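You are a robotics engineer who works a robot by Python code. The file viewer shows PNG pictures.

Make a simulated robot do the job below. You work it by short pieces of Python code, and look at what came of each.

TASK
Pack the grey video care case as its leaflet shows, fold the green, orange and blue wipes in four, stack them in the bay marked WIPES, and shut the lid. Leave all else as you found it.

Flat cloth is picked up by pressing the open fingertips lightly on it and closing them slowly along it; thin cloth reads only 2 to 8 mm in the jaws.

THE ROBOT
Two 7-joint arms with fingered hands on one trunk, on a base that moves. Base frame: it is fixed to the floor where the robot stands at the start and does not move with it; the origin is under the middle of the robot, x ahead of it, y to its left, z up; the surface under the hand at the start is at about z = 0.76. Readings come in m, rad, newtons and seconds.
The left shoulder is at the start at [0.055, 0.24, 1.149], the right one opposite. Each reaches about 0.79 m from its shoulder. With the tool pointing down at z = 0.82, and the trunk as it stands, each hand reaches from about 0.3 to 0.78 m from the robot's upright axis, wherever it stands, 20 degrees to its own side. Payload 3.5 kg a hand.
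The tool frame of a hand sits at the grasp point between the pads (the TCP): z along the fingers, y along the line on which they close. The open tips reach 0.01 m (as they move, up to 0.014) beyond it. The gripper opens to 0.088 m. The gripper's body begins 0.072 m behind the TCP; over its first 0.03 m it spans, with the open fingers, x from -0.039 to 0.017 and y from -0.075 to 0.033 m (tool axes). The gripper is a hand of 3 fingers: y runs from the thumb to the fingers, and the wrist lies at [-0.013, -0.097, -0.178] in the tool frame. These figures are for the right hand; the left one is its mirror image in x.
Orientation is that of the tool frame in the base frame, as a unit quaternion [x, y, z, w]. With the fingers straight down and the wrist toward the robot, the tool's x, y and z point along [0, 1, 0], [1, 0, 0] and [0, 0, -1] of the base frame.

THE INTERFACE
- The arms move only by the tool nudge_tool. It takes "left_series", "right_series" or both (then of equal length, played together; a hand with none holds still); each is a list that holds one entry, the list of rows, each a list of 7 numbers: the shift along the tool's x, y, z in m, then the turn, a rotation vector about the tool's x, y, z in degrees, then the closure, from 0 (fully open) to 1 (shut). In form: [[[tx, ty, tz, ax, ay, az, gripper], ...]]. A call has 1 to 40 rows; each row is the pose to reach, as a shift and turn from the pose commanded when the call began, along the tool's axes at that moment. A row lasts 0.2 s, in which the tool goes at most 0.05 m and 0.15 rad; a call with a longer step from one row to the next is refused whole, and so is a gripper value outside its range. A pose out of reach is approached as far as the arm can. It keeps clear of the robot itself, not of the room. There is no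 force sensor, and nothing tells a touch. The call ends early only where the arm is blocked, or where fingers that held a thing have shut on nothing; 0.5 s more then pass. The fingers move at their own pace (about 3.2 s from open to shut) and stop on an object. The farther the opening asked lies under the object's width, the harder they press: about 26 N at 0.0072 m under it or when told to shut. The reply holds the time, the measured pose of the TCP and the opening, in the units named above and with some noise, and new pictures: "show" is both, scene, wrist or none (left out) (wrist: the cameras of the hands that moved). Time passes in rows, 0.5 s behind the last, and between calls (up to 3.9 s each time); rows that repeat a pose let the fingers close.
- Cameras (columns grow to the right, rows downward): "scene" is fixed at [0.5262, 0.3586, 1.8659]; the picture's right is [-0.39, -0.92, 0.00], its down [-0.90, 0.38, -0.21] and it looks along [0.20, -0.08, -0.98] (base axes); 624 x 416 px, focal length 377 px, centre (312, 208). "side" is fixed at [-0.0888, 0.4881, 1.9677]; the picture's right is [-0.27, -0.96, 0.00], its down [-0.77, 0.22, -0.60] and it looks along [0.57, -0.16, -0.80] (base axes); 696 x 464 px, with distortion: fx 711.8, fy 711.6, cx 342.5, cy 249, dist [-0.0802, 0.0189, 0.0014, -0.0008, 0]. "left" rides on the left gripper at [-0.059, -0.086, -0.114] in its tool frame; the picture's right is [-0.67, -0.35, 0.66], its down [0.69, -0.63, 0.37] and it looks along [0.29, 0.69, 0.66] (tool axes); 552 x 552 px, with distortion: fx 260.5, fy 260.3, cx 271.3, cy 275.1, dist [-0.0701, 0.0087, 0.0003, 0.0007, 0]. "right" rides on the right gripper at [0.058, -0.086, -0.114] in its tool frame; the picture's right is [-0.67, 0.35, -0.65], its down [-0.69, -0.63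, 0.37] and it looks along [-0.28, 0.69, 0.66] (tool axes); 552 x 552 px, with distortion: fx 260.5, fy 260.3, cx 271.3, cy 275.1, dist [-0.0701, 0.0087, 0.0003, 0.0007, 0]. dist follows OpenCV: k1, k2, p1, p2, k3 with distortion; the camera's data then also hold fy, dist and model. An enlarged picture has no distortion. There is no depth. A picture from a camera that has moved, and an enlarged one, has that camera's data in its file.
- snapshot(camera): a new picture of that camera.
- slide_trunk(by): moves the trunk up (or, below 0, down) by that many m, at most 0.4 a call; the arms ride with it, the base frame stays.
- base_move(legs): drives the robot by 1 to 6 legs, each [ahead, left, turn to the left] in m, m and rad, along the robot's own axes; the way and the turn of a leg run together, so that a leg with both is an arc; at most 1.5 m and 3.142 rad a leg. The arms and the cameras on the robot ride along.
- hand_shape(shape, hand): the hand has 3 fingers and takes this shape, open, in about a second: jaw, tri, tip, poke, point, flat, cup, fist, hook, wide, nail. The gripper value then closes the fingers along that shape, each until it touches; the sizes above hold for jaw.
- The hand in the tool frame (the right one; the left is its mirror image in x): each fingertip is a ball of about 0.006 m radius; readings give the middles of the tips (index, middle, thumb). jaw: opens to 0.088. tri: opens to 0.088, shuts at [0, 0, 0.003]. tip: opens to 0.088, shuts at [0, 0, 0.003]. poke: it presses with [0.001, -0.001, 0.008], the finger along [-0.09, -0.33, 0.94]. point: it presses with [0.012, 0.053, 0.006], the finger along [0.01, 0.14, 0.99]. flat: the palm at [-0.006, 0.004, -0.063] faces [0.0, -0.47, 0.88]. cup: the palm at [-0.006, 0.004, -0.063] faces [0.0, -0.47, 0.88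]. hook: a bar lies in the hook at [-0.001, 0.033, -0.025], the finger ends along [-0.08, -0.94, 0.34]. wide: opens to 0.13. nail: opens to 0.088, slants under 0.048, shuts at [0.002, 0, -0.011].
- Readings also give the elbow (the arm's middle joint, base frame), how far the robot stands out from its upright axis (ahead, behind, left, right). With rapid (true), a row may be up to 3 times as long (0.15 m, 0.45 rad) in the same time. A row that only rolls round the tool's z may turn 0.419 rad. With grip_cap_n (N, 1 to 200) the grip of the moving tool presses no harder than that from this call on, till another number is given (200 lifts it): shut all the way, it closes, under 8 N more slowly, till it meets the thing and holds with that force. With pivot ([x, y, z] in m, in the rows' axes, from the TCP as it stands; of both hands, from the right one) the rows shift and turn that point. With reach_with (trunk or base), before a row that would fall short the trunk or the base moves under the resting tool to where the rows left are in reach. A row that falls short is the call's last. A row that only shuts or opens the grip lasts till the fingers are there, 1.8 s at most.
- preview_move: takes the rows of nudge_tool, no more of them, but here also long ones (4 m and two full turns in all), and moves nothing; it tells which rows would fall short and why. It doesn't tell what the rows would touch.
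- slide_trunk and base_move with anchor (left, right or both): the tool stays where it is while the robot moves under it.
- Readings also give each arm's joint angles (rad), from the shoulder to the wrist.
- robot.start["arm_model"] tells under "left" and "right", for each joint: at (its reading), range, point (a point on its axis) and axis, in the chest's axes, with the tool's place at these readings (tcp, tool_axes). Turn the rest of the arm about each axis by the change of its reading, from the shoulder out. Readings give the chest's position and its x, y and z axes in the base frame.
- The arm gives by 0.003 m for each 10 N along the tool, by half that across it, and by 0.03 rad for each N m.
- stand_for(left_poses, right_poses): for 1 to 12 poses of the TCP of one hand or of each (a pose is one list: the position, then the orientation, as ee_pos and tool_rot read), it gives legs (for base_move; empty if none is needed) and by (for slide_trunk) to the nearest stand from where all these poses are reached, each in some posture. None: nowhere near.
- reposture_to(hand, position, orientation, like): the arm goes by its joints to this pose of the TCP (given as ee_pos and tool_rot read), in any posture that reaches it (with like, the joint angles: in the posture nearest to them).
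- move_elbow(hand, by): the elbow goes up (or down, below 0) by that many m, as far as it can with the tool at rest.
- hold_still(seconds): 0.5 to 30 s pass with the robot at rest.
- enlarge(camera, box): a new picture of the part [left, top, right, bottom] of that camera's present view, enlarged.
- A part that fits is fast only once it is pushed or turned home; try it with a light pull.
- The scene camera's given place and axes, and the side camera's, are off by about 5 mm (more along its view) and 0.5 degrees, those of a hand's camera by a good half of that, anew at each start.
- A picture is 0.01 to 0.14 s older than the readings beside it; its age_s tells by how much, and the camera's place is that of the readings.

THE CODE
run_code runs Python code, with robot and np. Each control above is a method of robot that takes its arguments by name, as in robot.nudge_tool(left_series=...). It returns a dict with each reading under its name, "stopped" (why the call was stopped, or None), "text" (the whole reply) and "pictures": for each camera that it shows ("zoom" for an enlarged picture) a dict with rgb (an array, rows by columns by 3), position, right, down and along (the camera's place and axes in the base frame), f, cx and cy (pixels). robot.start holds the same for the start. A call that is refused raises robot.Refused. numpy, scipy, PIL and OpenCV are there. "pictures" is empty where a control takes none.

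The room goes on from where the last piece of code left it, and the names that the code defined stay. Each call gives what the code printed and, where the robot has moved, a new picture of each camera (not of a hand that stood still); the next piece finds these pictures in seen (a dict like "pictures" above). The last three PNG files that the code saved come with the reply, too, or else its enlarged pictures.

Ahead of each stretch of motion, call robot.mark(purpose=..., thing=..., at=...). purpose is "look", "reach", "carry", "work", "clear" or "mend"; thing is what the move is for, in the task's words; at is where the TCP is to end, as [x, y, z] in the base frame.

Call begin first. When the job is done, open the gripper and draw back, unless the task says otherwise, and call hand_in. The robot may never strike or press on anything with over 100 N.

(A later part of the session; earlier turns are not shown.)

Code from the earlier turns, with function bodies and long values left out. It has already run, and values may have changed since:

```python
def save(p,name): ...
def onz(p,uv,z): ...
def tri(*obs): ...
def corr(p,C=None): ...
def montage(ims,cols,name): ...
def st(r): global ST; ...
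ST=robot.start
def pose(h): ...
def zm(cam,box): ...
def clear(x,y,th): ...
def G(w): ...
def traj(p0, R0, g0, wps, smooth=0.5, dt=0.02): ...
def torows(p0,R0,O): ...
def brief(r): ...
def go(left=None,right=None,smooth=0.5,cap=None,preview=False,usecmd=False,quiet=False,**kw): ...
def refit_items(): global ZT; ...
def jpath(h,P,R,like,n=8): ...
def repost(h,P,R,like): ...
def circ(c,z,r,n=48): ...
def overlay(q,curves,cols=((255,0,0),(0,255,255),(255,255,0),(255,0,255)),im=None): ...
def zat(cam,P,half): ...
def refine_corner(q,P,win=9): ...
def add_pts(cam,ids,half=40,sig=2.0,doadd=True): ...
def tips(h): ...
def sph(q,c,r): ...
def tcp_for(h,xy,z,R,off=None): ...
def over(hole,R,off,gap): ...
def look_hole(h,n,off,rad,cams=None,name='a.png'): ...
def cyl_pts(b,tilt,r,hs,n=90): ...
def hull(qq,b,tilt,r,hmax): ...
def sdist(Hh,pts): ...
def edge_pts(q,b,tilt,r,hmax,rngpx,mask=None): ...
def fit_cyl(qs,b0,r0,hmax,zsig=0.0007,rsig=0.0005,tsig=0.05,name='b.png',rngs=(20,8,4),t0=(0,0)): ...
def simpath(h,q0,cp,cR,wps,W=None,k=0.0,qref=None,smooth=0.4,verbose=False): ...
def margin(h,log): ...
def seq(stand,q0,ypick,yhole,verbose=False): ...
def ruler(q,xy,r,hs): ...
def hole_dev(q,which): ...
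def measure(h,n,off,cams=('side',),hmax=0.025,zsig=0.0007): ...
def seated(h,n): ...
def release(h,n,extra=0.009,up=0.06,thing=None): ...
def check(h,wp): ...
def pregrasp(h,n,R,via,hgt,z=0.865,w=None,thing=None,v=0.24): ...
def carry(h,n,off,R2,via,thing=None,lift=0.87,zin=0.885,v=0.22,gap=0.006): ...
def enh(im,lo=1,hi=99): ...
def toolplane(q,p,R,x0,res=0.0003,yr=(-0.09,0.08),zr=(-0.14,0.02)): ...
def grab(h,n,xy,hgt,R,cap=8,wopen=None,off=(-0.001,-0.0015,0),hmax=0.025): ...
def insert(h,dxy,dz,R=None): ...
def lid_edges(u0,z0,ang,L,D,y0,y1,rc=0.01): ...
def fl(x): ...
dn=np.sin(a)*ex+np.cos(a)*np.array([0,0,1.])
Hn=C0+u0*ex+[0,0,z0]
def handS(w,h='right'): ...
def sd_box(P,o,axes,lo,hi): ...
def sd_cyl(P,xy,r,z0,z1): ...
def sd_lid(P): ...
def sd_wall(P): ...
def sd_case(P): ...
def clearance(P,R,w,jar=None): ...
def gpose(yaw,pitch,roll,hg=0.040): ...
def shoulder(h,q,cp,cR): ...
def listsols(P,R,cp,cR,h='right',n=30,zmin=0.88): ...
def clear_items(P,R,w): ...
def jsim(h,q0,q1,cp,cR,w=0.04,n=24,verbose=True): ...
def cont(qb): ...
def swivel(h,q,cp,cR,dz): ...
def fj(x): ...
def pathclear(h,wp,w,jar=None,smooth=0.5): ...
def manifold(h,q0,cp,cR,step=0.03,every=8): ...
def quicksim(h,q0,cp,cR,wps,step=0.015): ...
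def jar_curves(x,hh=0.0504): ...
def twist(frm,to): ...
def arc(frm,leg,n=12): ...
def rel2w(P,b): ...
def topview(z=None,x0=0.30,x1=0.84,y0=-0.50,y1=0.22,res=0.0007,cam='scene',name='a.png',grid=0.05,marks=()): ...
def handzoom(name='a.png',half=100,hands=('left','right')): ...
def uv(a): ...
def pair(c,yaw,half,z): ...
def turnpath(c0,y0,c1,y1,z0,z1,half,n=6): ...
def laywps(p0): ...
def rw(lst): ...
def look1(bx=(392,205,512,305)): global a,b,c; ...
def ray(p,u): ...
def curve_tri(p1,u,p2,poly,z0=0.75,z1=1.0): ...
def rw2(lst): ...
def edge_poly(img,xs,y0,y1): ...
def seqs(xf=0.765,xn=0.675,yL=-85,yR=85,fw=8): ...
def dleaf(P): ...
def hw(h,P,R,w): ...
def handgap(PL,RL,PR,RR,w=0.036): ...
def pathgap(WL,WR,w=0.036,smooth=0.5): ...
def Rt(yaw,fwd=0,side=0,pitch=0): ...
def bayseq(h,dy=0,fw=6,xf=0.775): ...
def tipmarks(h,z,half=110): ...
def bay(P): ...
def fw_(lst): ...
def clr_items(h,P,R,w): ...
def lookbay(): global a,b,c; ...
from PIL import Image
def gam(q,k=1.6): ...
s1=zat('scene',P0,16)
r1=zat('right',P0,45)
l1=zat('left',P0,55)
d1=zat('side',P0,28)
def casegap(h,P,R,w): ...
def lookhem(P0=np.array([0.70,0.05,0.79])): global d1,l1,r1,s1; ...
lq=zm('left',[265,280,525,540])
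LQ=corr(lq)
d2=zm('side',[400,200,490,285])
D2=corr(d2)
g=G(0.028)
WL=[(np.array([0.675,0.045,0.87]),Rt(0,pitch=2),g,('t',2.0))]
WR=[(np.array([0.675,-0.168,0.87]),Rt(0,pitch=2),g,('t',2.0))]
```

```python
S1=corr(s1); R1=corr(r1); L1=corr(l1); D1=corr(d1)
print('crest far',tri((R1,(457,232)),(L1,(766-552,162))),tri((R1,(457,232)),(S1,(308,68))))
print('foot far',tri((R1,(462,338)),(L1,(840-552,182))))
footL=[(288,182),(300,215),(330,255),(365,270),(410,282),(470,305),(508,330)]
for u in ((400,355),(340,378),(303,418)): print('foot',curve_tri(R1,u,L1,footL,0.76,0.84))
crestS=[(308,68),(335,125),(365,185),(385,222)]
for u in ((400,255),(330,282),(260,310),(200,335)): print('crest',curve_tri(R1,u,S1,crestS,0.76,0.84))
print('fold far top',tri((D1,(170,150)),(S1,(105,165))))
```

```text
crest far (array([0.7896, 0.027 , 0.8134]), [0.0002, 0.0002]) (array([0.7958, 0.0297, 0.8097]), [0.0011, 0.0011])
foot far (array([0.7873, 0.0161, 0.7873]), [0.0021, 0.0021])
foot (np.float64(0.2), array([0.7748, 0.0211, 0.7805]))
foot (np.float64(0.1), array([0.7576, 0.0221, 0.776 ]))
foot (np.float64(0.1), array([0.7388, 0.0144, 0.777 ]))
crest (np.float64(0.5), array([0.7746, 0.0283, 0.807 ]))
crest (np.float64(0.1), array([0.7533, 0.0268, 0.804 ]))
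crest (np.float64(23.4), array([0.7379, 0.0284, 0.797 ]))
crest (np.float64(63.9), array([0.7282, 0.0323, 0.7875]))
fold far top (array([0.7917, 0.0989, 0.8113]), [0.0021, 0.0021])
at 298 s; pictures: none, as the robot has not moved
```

```python
Rp=Rt(2.5,pitch=2); gp=G(0.022)
pat=[(np.array([0.765,0.022,0.83]),Rp,gp,('t',1.2)),(np.array([0.768,0.032,0.806]),Rp,gp,('t',0.6)),(np.array([0.768,0.048,0.7795]),Rp,gp,('t',0.7)),(None,None,gp,('t',0.8)),
     (np.array([0.768,0.058,0.82]),Rp,gp,('t',0.6)),(np.array([0.768,0.098,0.825]),Rp,gp,('t',0.5))]
for w in pat:
    if w[0] is not None: print(np.round(w[0],3),casegap('left',w[0],w[1],0.022))
print(casegap('left',np.array([0.768,0.108,0.779]),Rp,0.022)); check('left',pat)
W_,ra=hw('left',np.array([0.768,0.108,0.779]),Rp,0.022)
print('lid',np.min(((W_-Hn)@dn)) if False else '', np.round(W_.max(0),3),np.round(W_.min(0),3))
```

```text
[0.765 0.022 0.83 ] {'front': 0.091, 'right': 0.034, 'back': 0.043, 'div': 0.133}
[0.768 0.032 0.806] {'front': 0.085, 'right': 0.034, 'back': 0.026, 'div': 0.119}
[0.768 0.048 0.78 ] {'front': 0.074, 'right': 0.049, 'back': 0.015, 'div': 0.092}
[0.768 0.058 0.82 ] {'front': 0.091, 'right': 0.062, 'back': 0.033, 'div': 0.096}
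[0.768 0.098 0.825] {'front': 0.094, 'right': 0.102, 'back': 0.035, 'div': 0.058}
{'front': 0.075, 'right': 0.096, 'back': 0.012, 'div': 0.039}
sim [ 1.33  0.54 -0.81  1.26  1.03 -1.55  1.35] err 0.0 (0.78, 2) elbow zmin 0.954
lid  [0.801 0.151 0.954] [0.664 0.042 0.776]
at 298 s; pictures: none, as the robot has not moved
```

```python
robot.mark(purpose='work',thing='green wipe',at=[0.768,0.048,0.78])
r=go(left=pat,usecmd=True,smooth=0.25)
lookhem(np.array([0.76,0.06,0.785]))
```

```text
t=303.1 stopped=None
 left [0.7674, 0.0991, 0.8247] yaw 2.3 z [ 0.038  0.002 -0.999] w 0.0226 q [1.319, 0.543, -0.798, 1.29, 1.025, -1.571, 1.363] el [0.451, 0.302, 0.962]
 right [0.6753, -0.1665, 0.8697] yaw 0.3 z [ 0.035 -0.001 -0.999] w 0.0281 q [1.094, 0.803, -0.588, 1.857, 1.255, -1.908, 1.511] el [0.405, -0.393, 0.945]
 base [0.0681, -0.0056, 0.004] chest [0.1203, -0.0013, 1.0671]
at 303 s; pictures: scene, left, side, a.png, b.png, c.png
```

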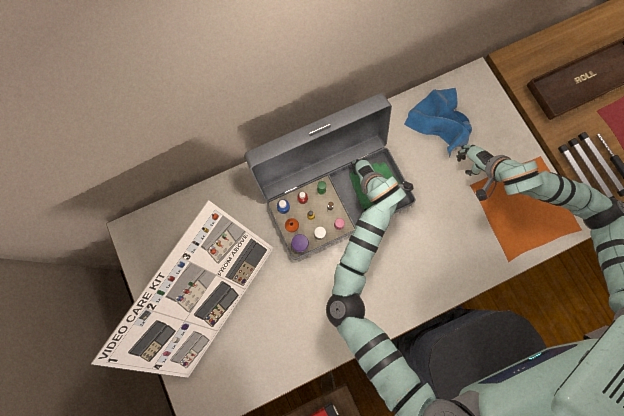

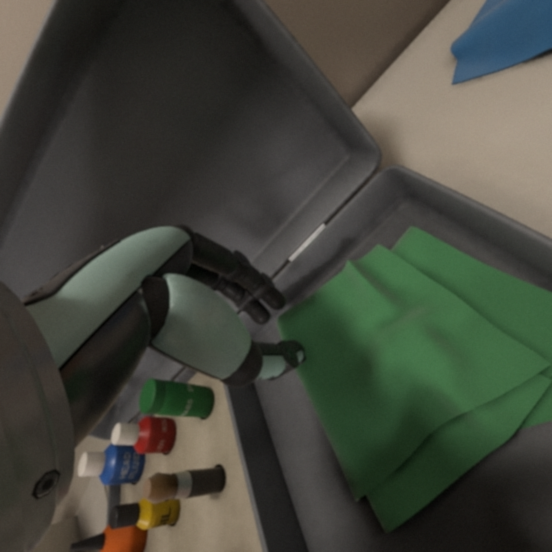

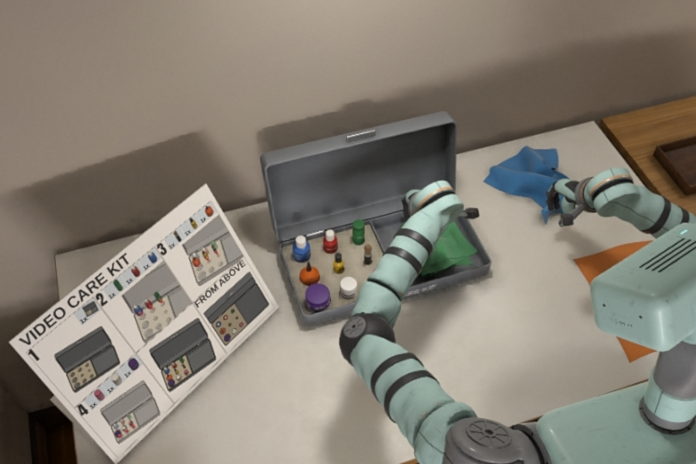

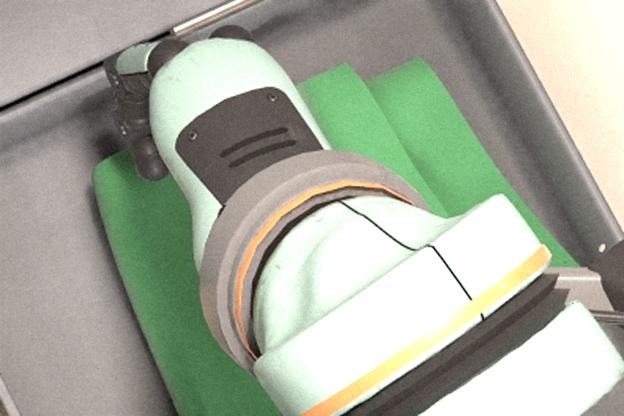

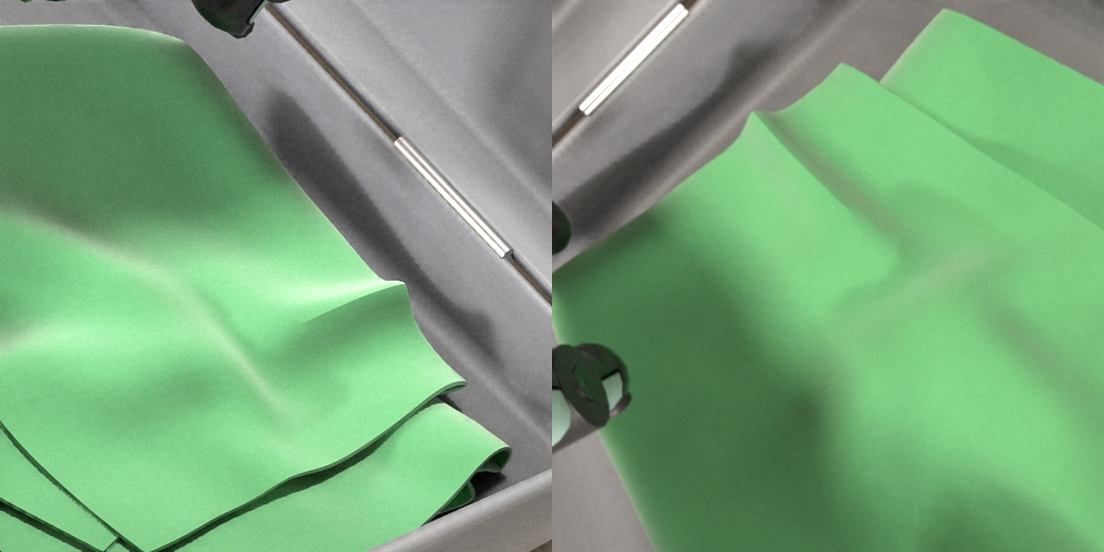

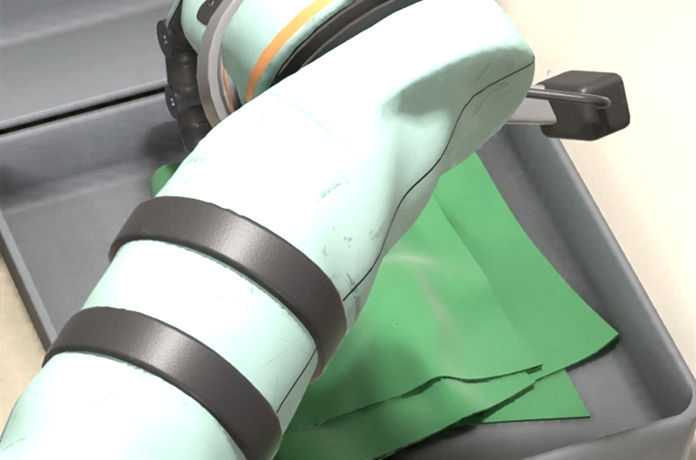

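```python
pat2=[(np.array([0.768,0.108,0.80]),Rp,gp,('t',0.6)),(np.array([0.768,0.106,0.7795]),Rp,gp,('t',0.6)),(None,None,gp,('t',0.9)),
      (np.array([0.765,0.104,0.825]),Rp,gp,('t',0.6)),(np.array([0.683,0.044,0.86]),Rt(0,pitch=2),g,('t',1.0))]
r=go(left=pat2,usecmd=True,smooth=0.25)
lookhem(np.array([0.74,0.06,0.785]))
```

```text
t=307.7 stopped=None
 left [0.6828, 0.0456, 0.8601] yaw 0.0 z [ 0.033 -0.001 -0.999] w 0.0285 q [1.293, 0.536, -0.796, 1.667, 1.175, -1.957, 1.705] el [0.448, 0.302, 0.953]
 right [0.6754, -0.1665, 0.8697] yaw 0.3 z [ 0.033 -0.001 -0.999] w 0.0281 q [1.096, 0.803, -0.588, 1.857, 1.257, -1.908, 1.511] el [0.405, -0.393, 0.945]
 base [0.0681, -0.0056, 0.004] chest [0.1203, -0.0014, 1.0668]
at 308 s; pictures: scene, left, side, a.png, b.png, c.png
```

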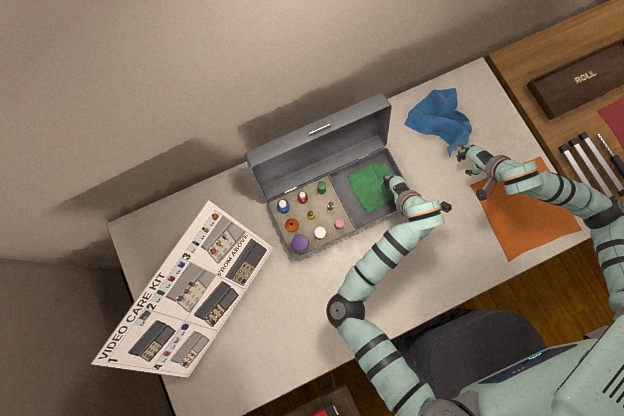

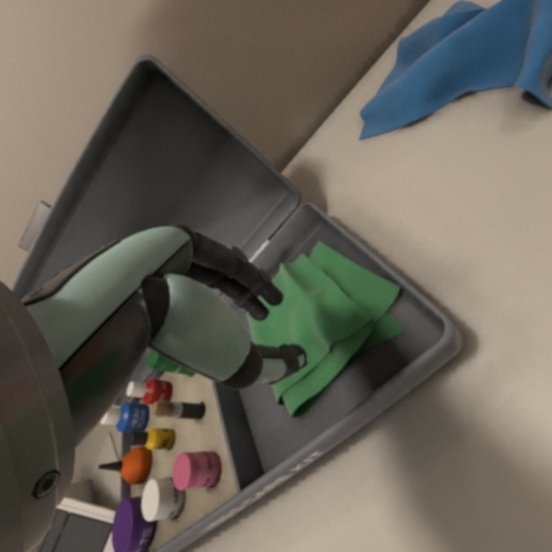

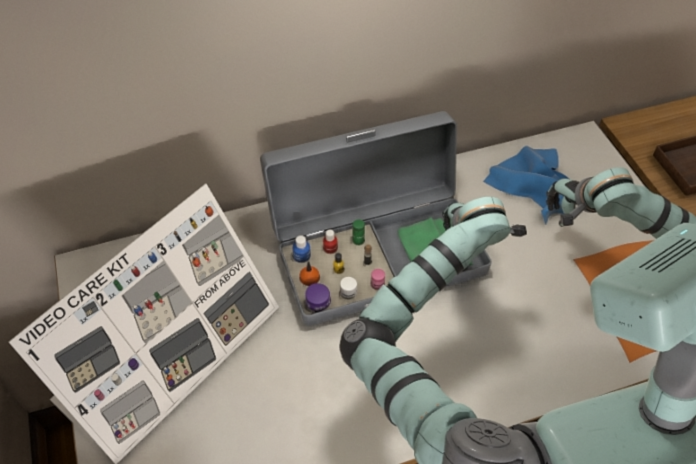

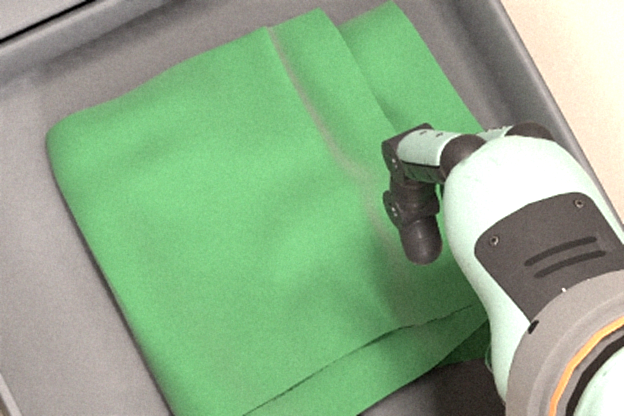

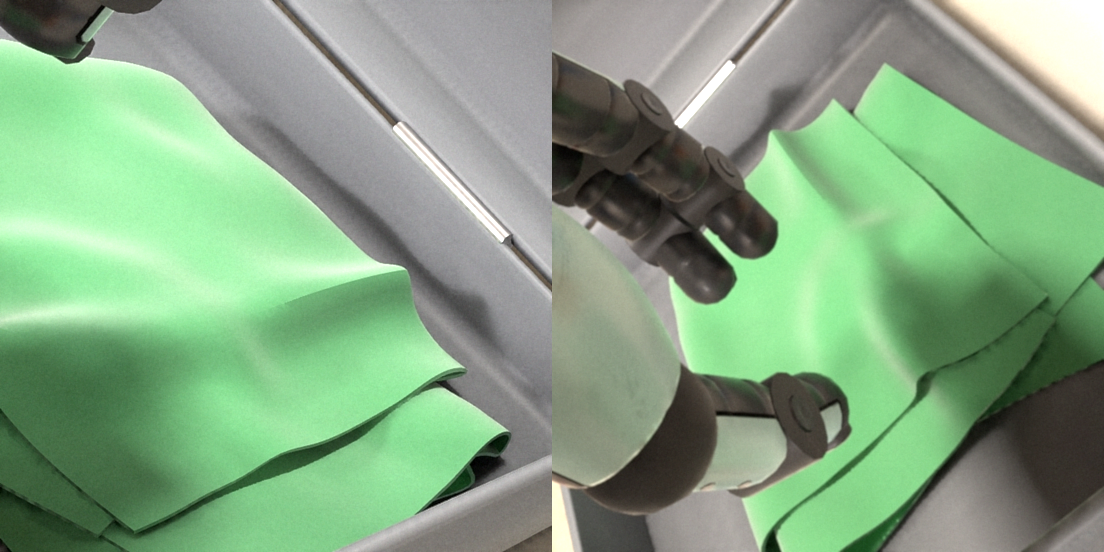

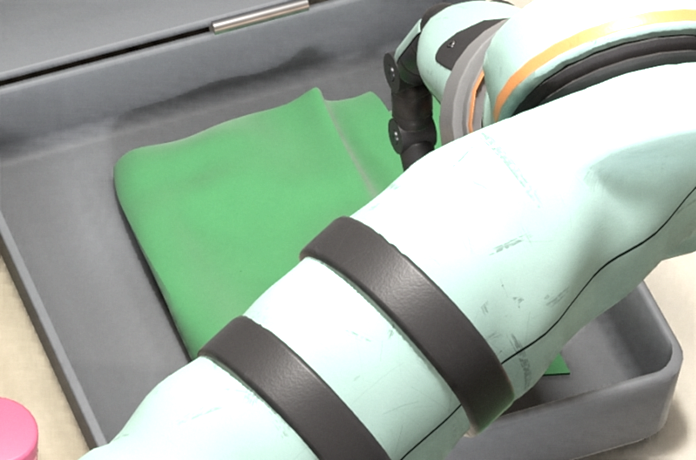

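```python
S1=corr(s1); R1=corr(r1); L1=corr(l1); D1=corr(d1)
print('L4 near',tri((R1,(135,531)),(L1,(1047-552,298))))
print('L3 near',tri((R1,(103,536)),(L1,(1055-552,317))))
print('top far',tri((R1,(466,372)),(L1,(835-552,99))))
print('bottom far',tri((R1,(511,435)),(L1,(886-552,64))))
print('crest far',tri((R1,(405,267)),(L1,(772-552,130))))
print('fold far',tri((D1,(120,160)),(S1,(50,130))))
print('fold near',np.round(onz(S1,(170,405),0.775),4))
```

```text
L4 near (array([0.6918, 0.0132, 0.777 ]), [0.0002, 0.0002])
L3 near (array([0.6871, 0.0148, 0.7758]), [0.0003, 0.0003])
top far (array([0.7943, 0.0256, 0.783 ]), [0.0, 0.0])
bottom far (array([0.7885, 0.0045, 0.7834]), [0.0001, 0.0001])
crest far (array([0.7894, 0.0461, 0.7986]), [0.0002, 0.0002])
fold far (array([0.7978, 0.1237, 0.7762]), [0.0004, 0.0004])
fold near [0.7009 0.1258 0.775 ]
at 308 s; pictures: none, as the robot has not moved
```

```python
robot.mark(purpose='reach',thing='orange wipe',at=[0.603,-0.226,0.77])
r=robot.base_move(legs=[[-0.083,-0.268,0]]); st(r); brief(r)
topview(0.763,0.34,0.68,-0.50,-0.16,0.0005,'scene','a.png')
```

```text
t=310.1 stopped=None
 left [0.6001, -0.2195, 0.8604] yaw -0.2 z [ 0.033 -0.001 -0.999] w 0.0289 q [1.293, 0.534, -0.798, 1.665, 1.175, -1.958, 1.705] el [0.366, 0.039, 0.954]
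 right [0.5924, -0.431, 0.8699] yaw -0.2 z [ 0.034 -0.    -0.999] w 0.0281 q [1.096, 0.801, -0.59, 1.859, 1.257, -1.916, 1.524] el [0.323, -0.656, 0.945]
 base [-0.0108, -0.2639, -0.003] chest [0.0377, -0.2653, 1.0669]
at 310 s; pictures: scene, right, left, side, a.png
```

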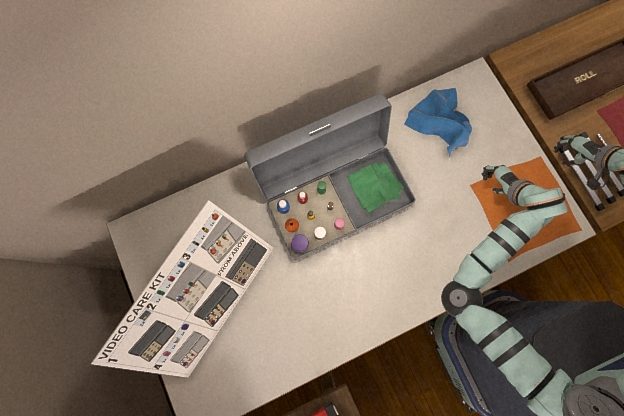

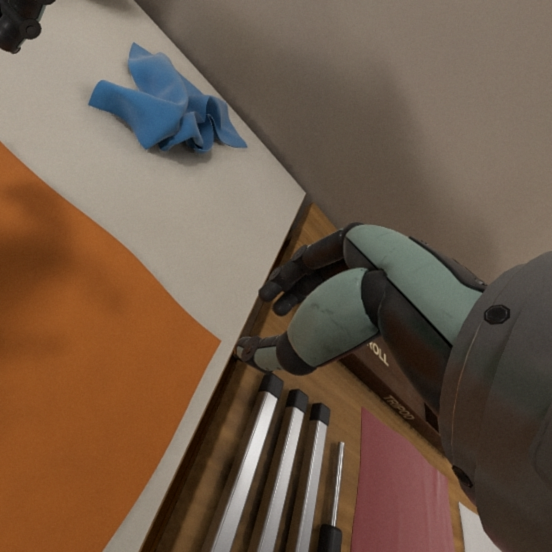

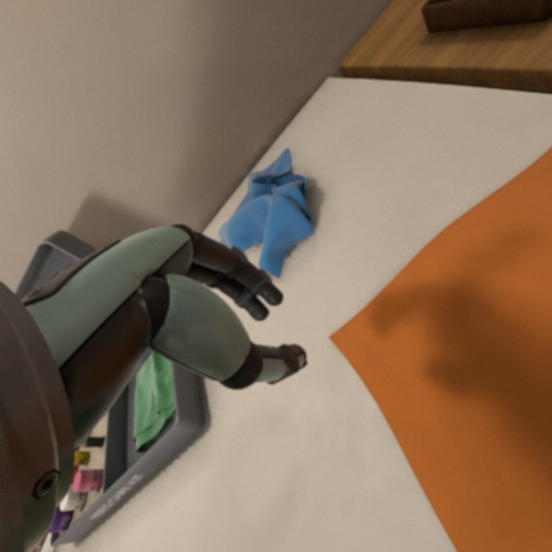

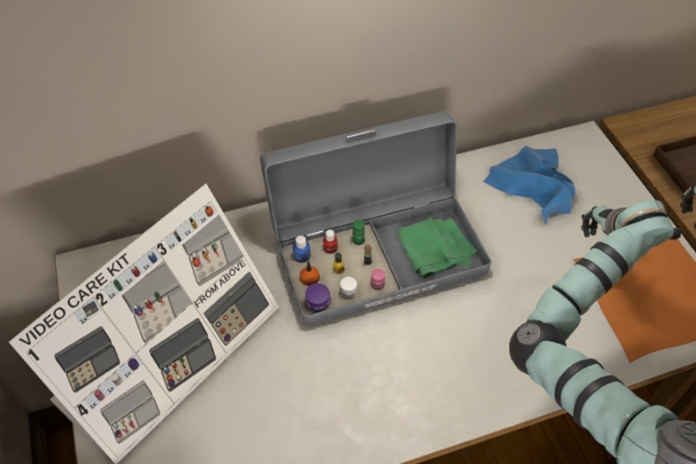

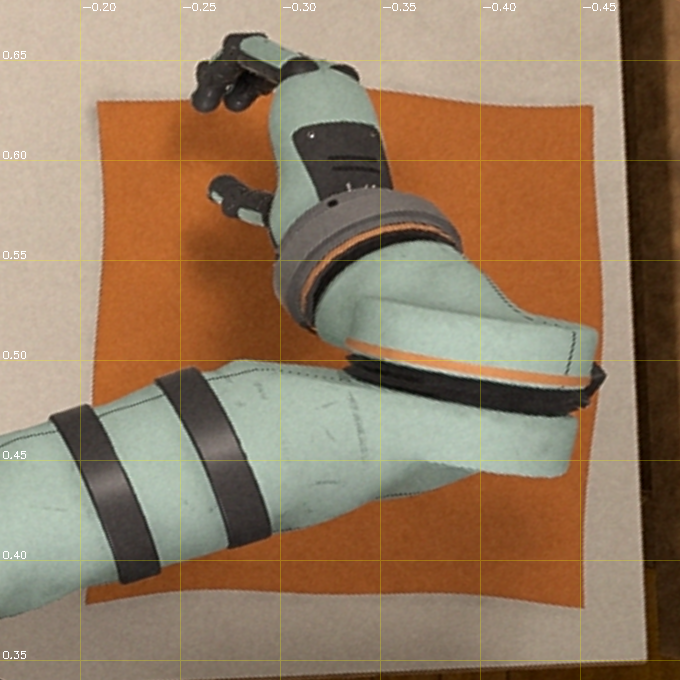

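```python
lq=zat('left',np.array([0.629,-0.208,0.763]),50); rq=zat('right',np.array([0.627,-0.456,0.763]),50)
montage([overlay(lq,[circ(np.array([0.629,-0.208]),0.763,0.003)]),overlay(rq,[circ(np.array([0.627,-0.456]),0.763,0.003)])],2,'a.png')
BC=np.array([0.83,-0.22,0.775])
BLUE0={k:zat(k,BC,hf) for k,hf in (('left',85),('right',95),('scene',42),('side',52))}
montage([gam(BLUE0['left'],1.5),gam(BLUE0['right'],1.5)],2,'b.png')
montage([gam(BLUE0['scene'],1.3)[:416,104:520],gam(BLUE0['side'],1.3)[24:440,140:556]],2,'c.png')
```

```text
at 310 s; pictures: a.png, b.png, c.png
```

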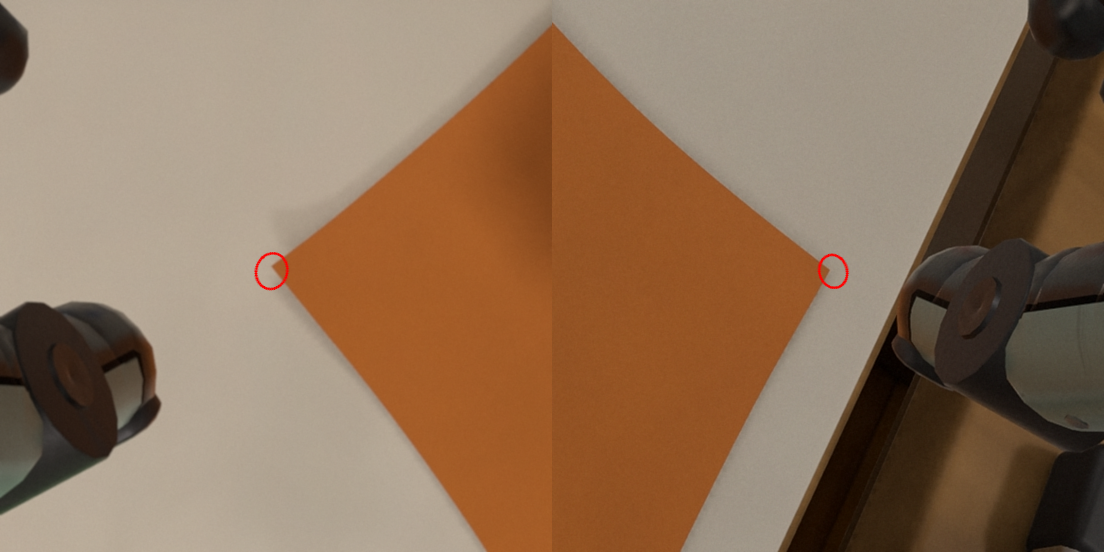

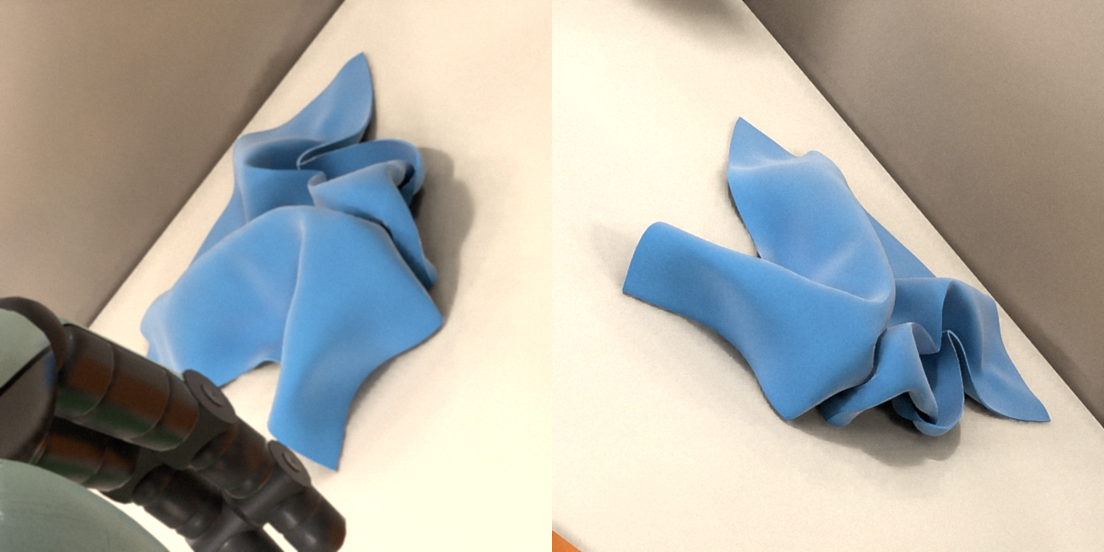

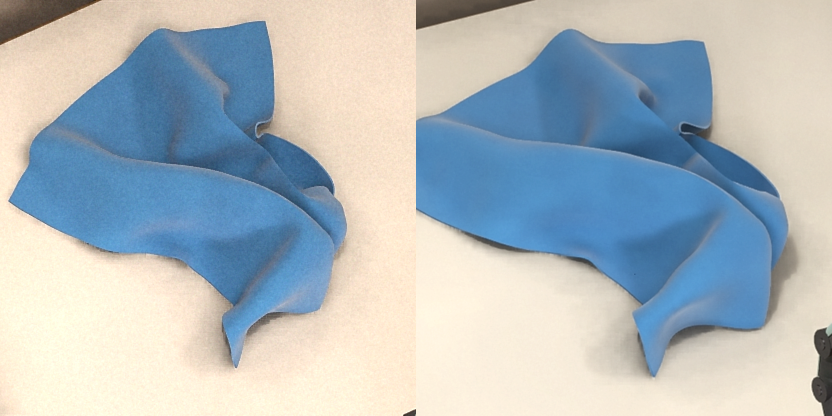

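```python
OL=np.array([0.602,-0.2285,0.7693]); OR=np.array([0.5995,-0.438,0.7693]); R2d=Rt(-0.5,pitch=2)
WL=[(OL+[0,0,0.015],R2d,g,('t',1.3)),(OL,R2d,g,('t',0.7))]; WR=[(OR+[0,0,0.015],R2d,g,('t',1.3)),(OR,R2d,g,('t',0.7))]
def foldarc(P,dy):
    o=[]
    for dx,z,pit,t,f in ((-0.004,0.783,2,0.6,0),(-0.05,0.822,4,0.9,0.3),(-0.105,0.850,8,0.9,0.6),(-0.148,0.832,12,0.8,0.9),(-0.176,0.797,12,0.8,1)):
        o.append((np.array([P[0]+dx,P[1]+dy*f,z]),Rt(-0.5,pitch=pit),1.0,('t',t)))
    return o
check('left',WL+foldarc(OL,0.005)); check('right',WR+foldarc(OR,0.005))
r=go(left=WL,right=WR,smooth=0.3)
print(np.round(tips('left'),4),np.round(tips('right'),4))
handzoom()
```

```text
sim [ 0.93  0.53 -1.05  2.29  0.93 -2.4   2.24] err 0.0 (0.22, 4) elbow zmin 0.861
sim [ 0.61  0.9  -0.74  2.49  0.78 -2.01  1.87] err 0.0021 (0.02, 4) elbow zmin 0.876
t=312.8 stopped=None
 left [0.6017, -0.2277, 0.7711] yaw -0.5 z [ 0.031 -0.003 -1.   ] w 0.0289 q [1.182, 0.473, -0.895, 1.55, 0.932, -1.707, 1.618] el [0.348, 0.031, 0.915]
 right [0.5995, -0.4369, 0.7705] yaw -0.6 z [ 0.034 -0.    -0.999] w 0.0281 q [0.941, 0.74, -0.66, 1.738, 0.963, -1.621, 1.384] el [0.297, -0.652, 0.901]
 base [-0.0108, -0.2639, -0.003] chest [0.0368, -0.2642, 1.0671]
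[[ 0.6212 -0.2328  0.7692]
 [ 0.6219 -0.219   0.7692]
 [ 0.5818 -0.2278  0.7686]] [[ 0.6202 -0.4327  0.7678]
 [ 0.6193 -0.4454  0.7685]
 [ 0.5796 -0.4372  0.7664]]
at 313 s; pictures: scene, right, left, side, a.png
```

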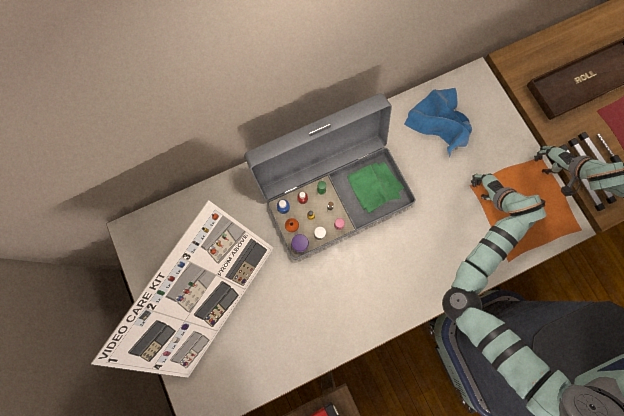

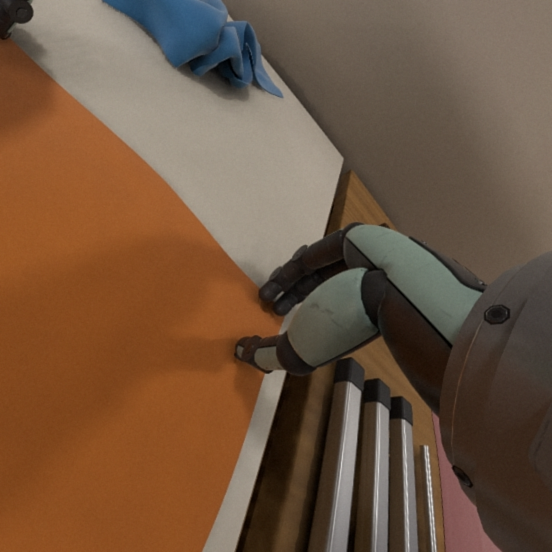

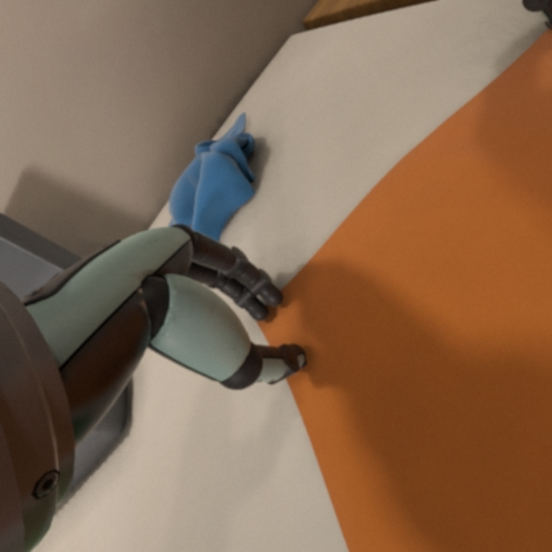

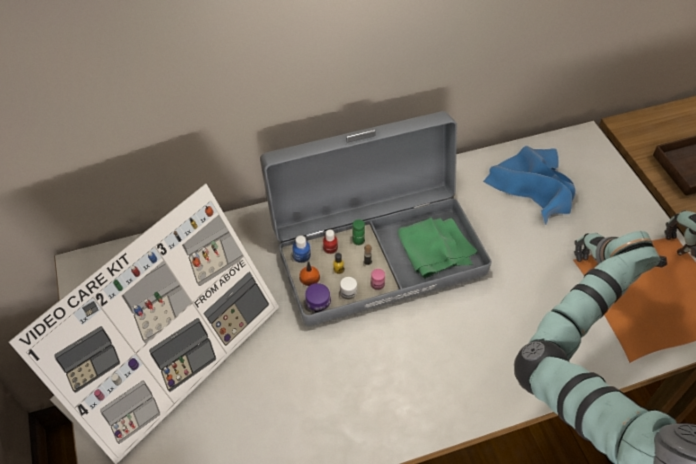

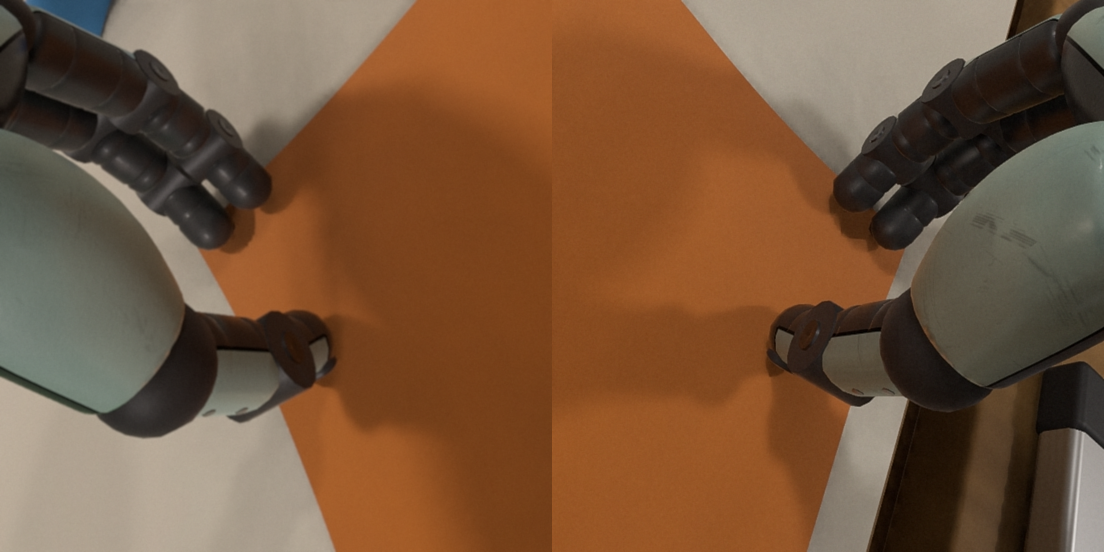

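```python
def foldarc(P,dy):
    o=[]
    for dx,z,pit,t,f in ((-0.004,0.783,2,0.6,0),(-0.05,0.822,3,0.9,0.3),(-0.105,0.850,4,0.9,0.6),(-0.148,0.832,6,0.8,0.9),(-0.174,0.799,6,0.8,1)):
        o.append((np.array([P[0]+dx,P[1]+dy*f,z]),Rt(-0.5,pitch=pit),1.0,('t',t)))
    return o
FL_,FR_=foldarc(OL,0.005),foldarc(OR,0.005)
WL=[(OL,R2d,g,('t',0.3)),(None,None,1.0,('t',1.8)),(None,None,1.0,('t',0.6))]+FL_[:2]
WR=[(OR-[0,0,0.0005],Rt(-0.5,pitch=0.5),g,('t',0.3)),(None,None,1.0,('t',1.8)),(None,None,1.0,('t',0.6))]+FR_[:2]
robot.mark(purpose='work',thing='orange wipe',at=[float(v) for v in FL_[-1][0]])
r=go(left=WL,right=WR,usecmd=True,smooth=0.1)
handzoom()
```

```text
t=318.2 stopped=None
 left [0.5521, -0.2257, 0.8219] yaw -0.5 z [ 0.054 -0.003 -0.999] w 0.0008 q [1.166, 0.527, -0.848, 1.843, 1.091, -2.025, 1.833] el [0.346, 0.048, 0.918]
 right [0.5499, -0.4357, 0.8216] yaw -0.6 z [ 0.049 -0.005 -0.999] w 0.0016 q [0.918, 0.82, -0.602, 2.021, 1.122, -1.887, 1.583] el [0.288, -0.674, 0.911]
 base [-0.0108, -0.2639, -0.003] chest [0.0376, -0.2642, 1.0669]
at 318 s; pictures: scene, right, left, side, a.png
```

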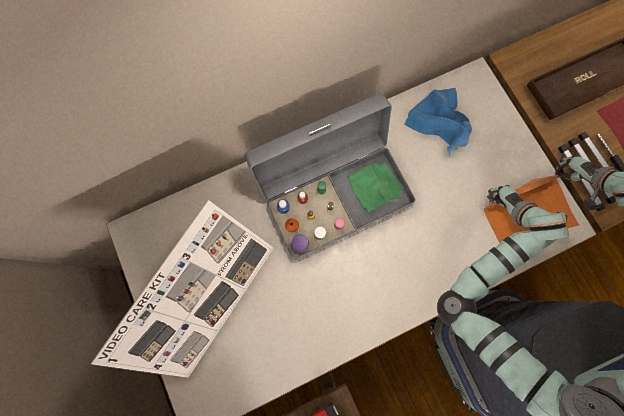

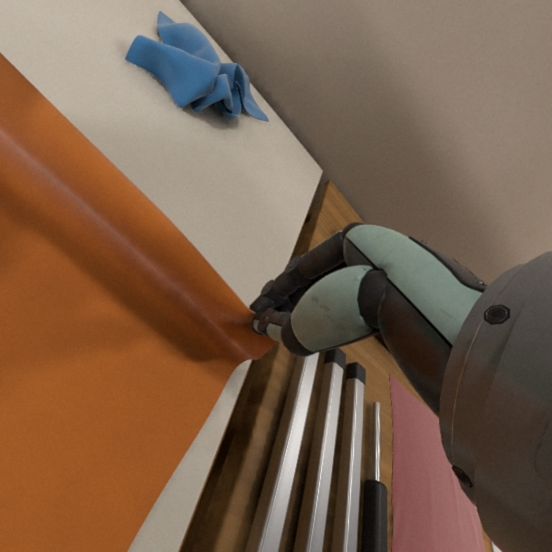

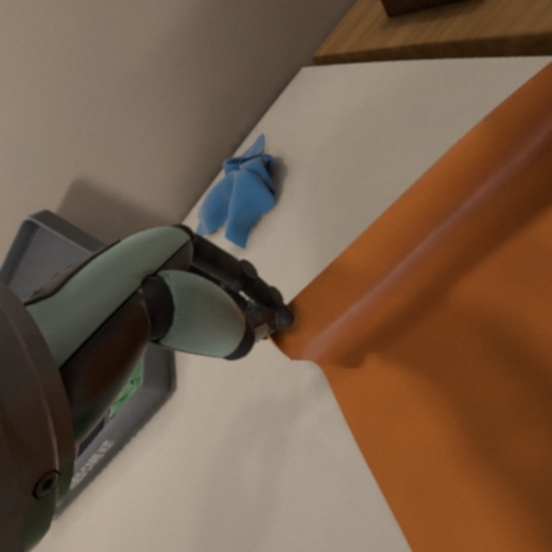

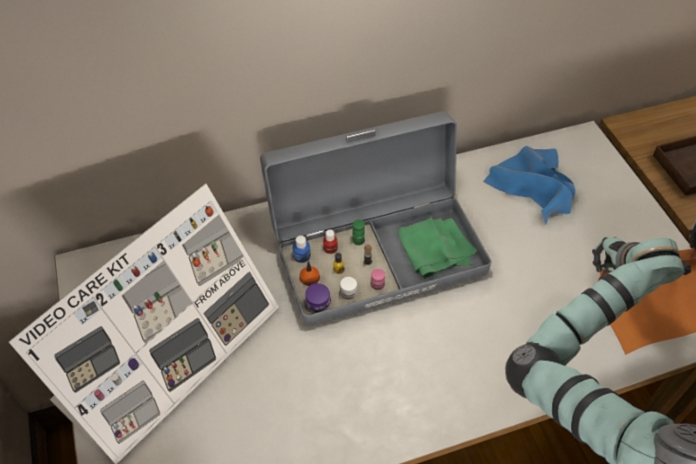

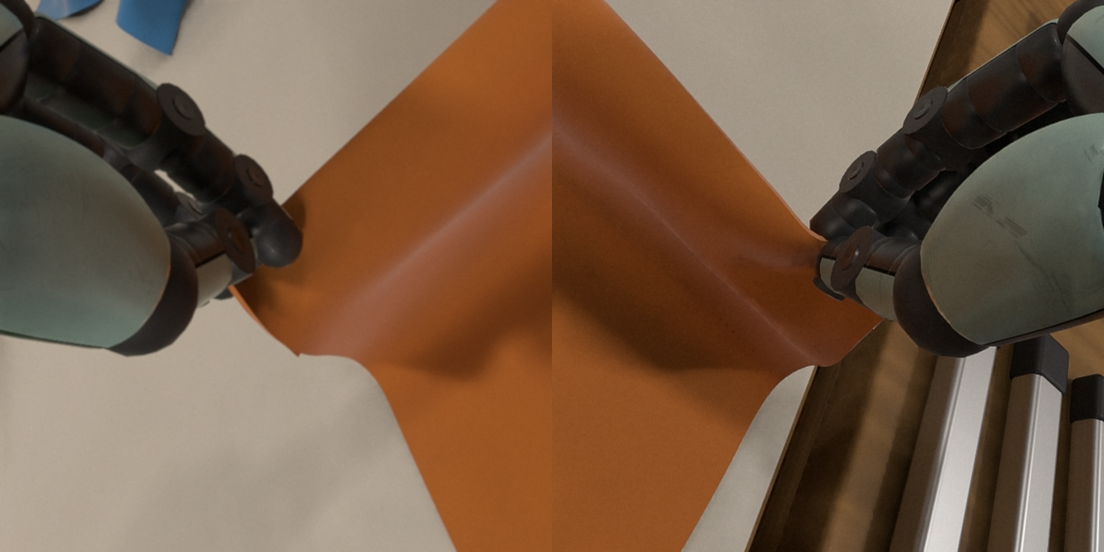

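```python
print(ST['left_fingertips'],ST['right_fingertips'])
l1=zat('left',pose('left')[0],55); r1=zat('right',pose('right')[0],55)
montage([gam(l1,1.8),gam(r1,1.8)],2,'a.png')
s1=zat('scene',np.array([0.53,-0.33,0.79]),55); save(s1,'b.png')
d1=zat('side',pose('left')[0],35); save(d1,'c.png')
```

```text
[[-0.006, 0.001, 0.0005], [0.0112, 0.0059, 0.0013], [0.0012, 0.007, -0.0015]] [[0.0048, 0.0058, 0.0023], [-0.0085, 0.0059, 0.0023], [0.0002, -0.0015, 0.0]]
at 318 s; pictures: a.png, b.png, c.png
```

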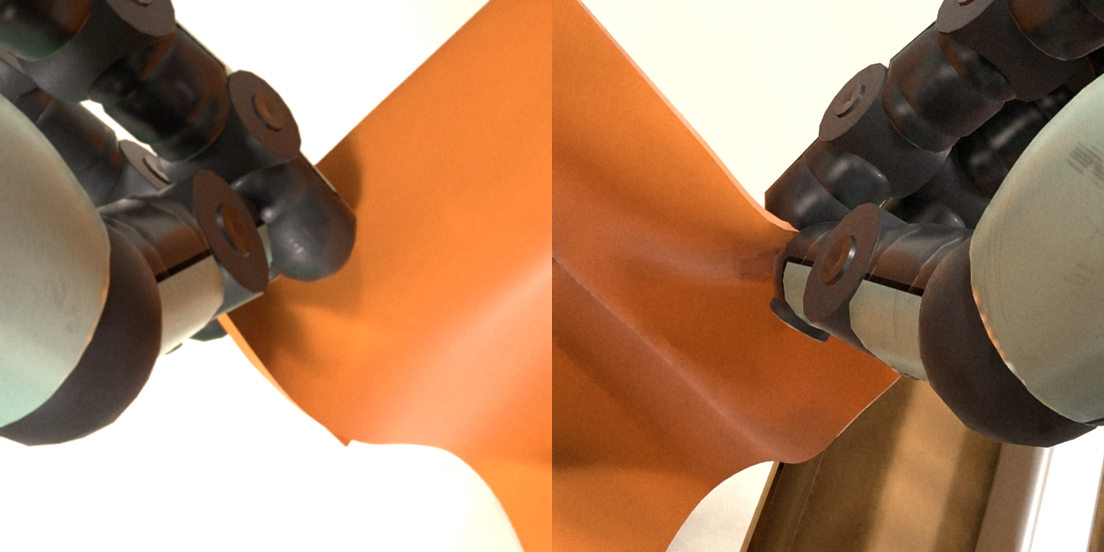

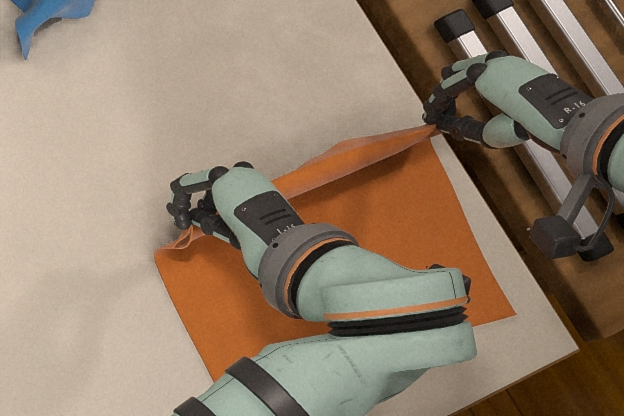

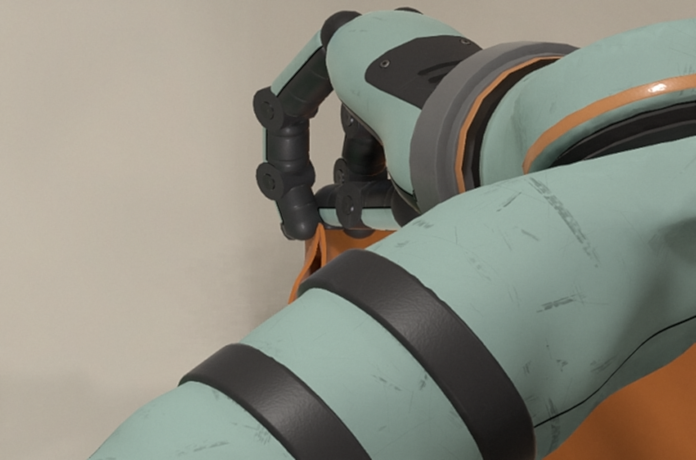

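```python
S1=corr(s1); print('NR',np.round(onz(S1,(516,315),0.763),4))
d2=zat('side',np.array([0.39,-0.205,0.763]),20); save(d2,'a.png'); D2=corr(d2)
im=d2['rgb'].astype(int); m=(im[...,0]-im[...,2]>70)
ys,xs=np.nonzero(m); i=np.argmax(ys-0.3*xs); print((xs[i],ys[i]),'NL',np.round(onz(D2,(xs[i],ys[i]),0.763),4))
```

```text
NR [ 0.3918 -0.452   0.763 ]
(np.int64(322), np.int64(205)) NL [ 0.3953 -0.2033  0.763 ]
at 318 s; pictures: a.png
```

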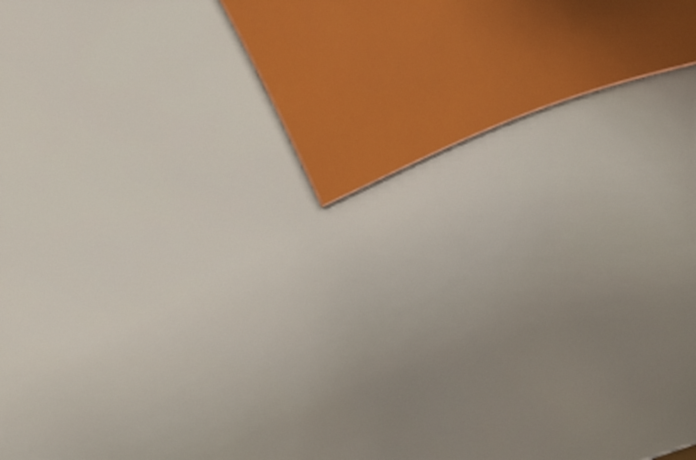

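```python
def arc2(xe,y0,y1):
    return [(np.array([xe+0.075,y0,0.851]),Rt(-0.5,pitch=4),1.0,('t',0.8)),(np.array([xe+0.03,(y0+y1)/2,0.834]),Rt(-0.5,pitch=6),1.0,('t',0.8)),(np.array([xe,y1,0.80]),Rt(-0.5,pitch=8),1.0,('t',0.8))]
WL=arc2(0.441,-0.2255,-0.2235); WR=arc2(0.438,-0.435,-0.433)
r=go(left=WL,right=WR,usecmd=True,smooth=0.3)
handzoom(half=130)
s1=zat('scene',np.array([0.46,-0.33,0.77]),55); save(s1,'b.png')
```

```text
t=321.5 stopped=None
 left [0.4415, -0.223, 0.7998] yaw -0.2 z [ 0.134 -0.005 -0.991] w 0.0008 q [0.983, 0.531, -0.986, 2.239, 1.056, -2.377, 2.215] el [0.307, 0.063, 0.872]
 right [0.4378, -0.4322, 0.7998] yaw -0.6 z [ 0.131 -0.005 -0.991] w 0.0012 q [0.675, 0.892, -0.688, 2.445, 0.955, -2.046, 1.861] el [0.228, -0.704, 0.885]
 base [-0.0108, -0.2639, -0.003] chest [0.0369, -0.2643, 1.0669]
at 322 s; pictures: scene, right, left, side, a.png, b.png
```

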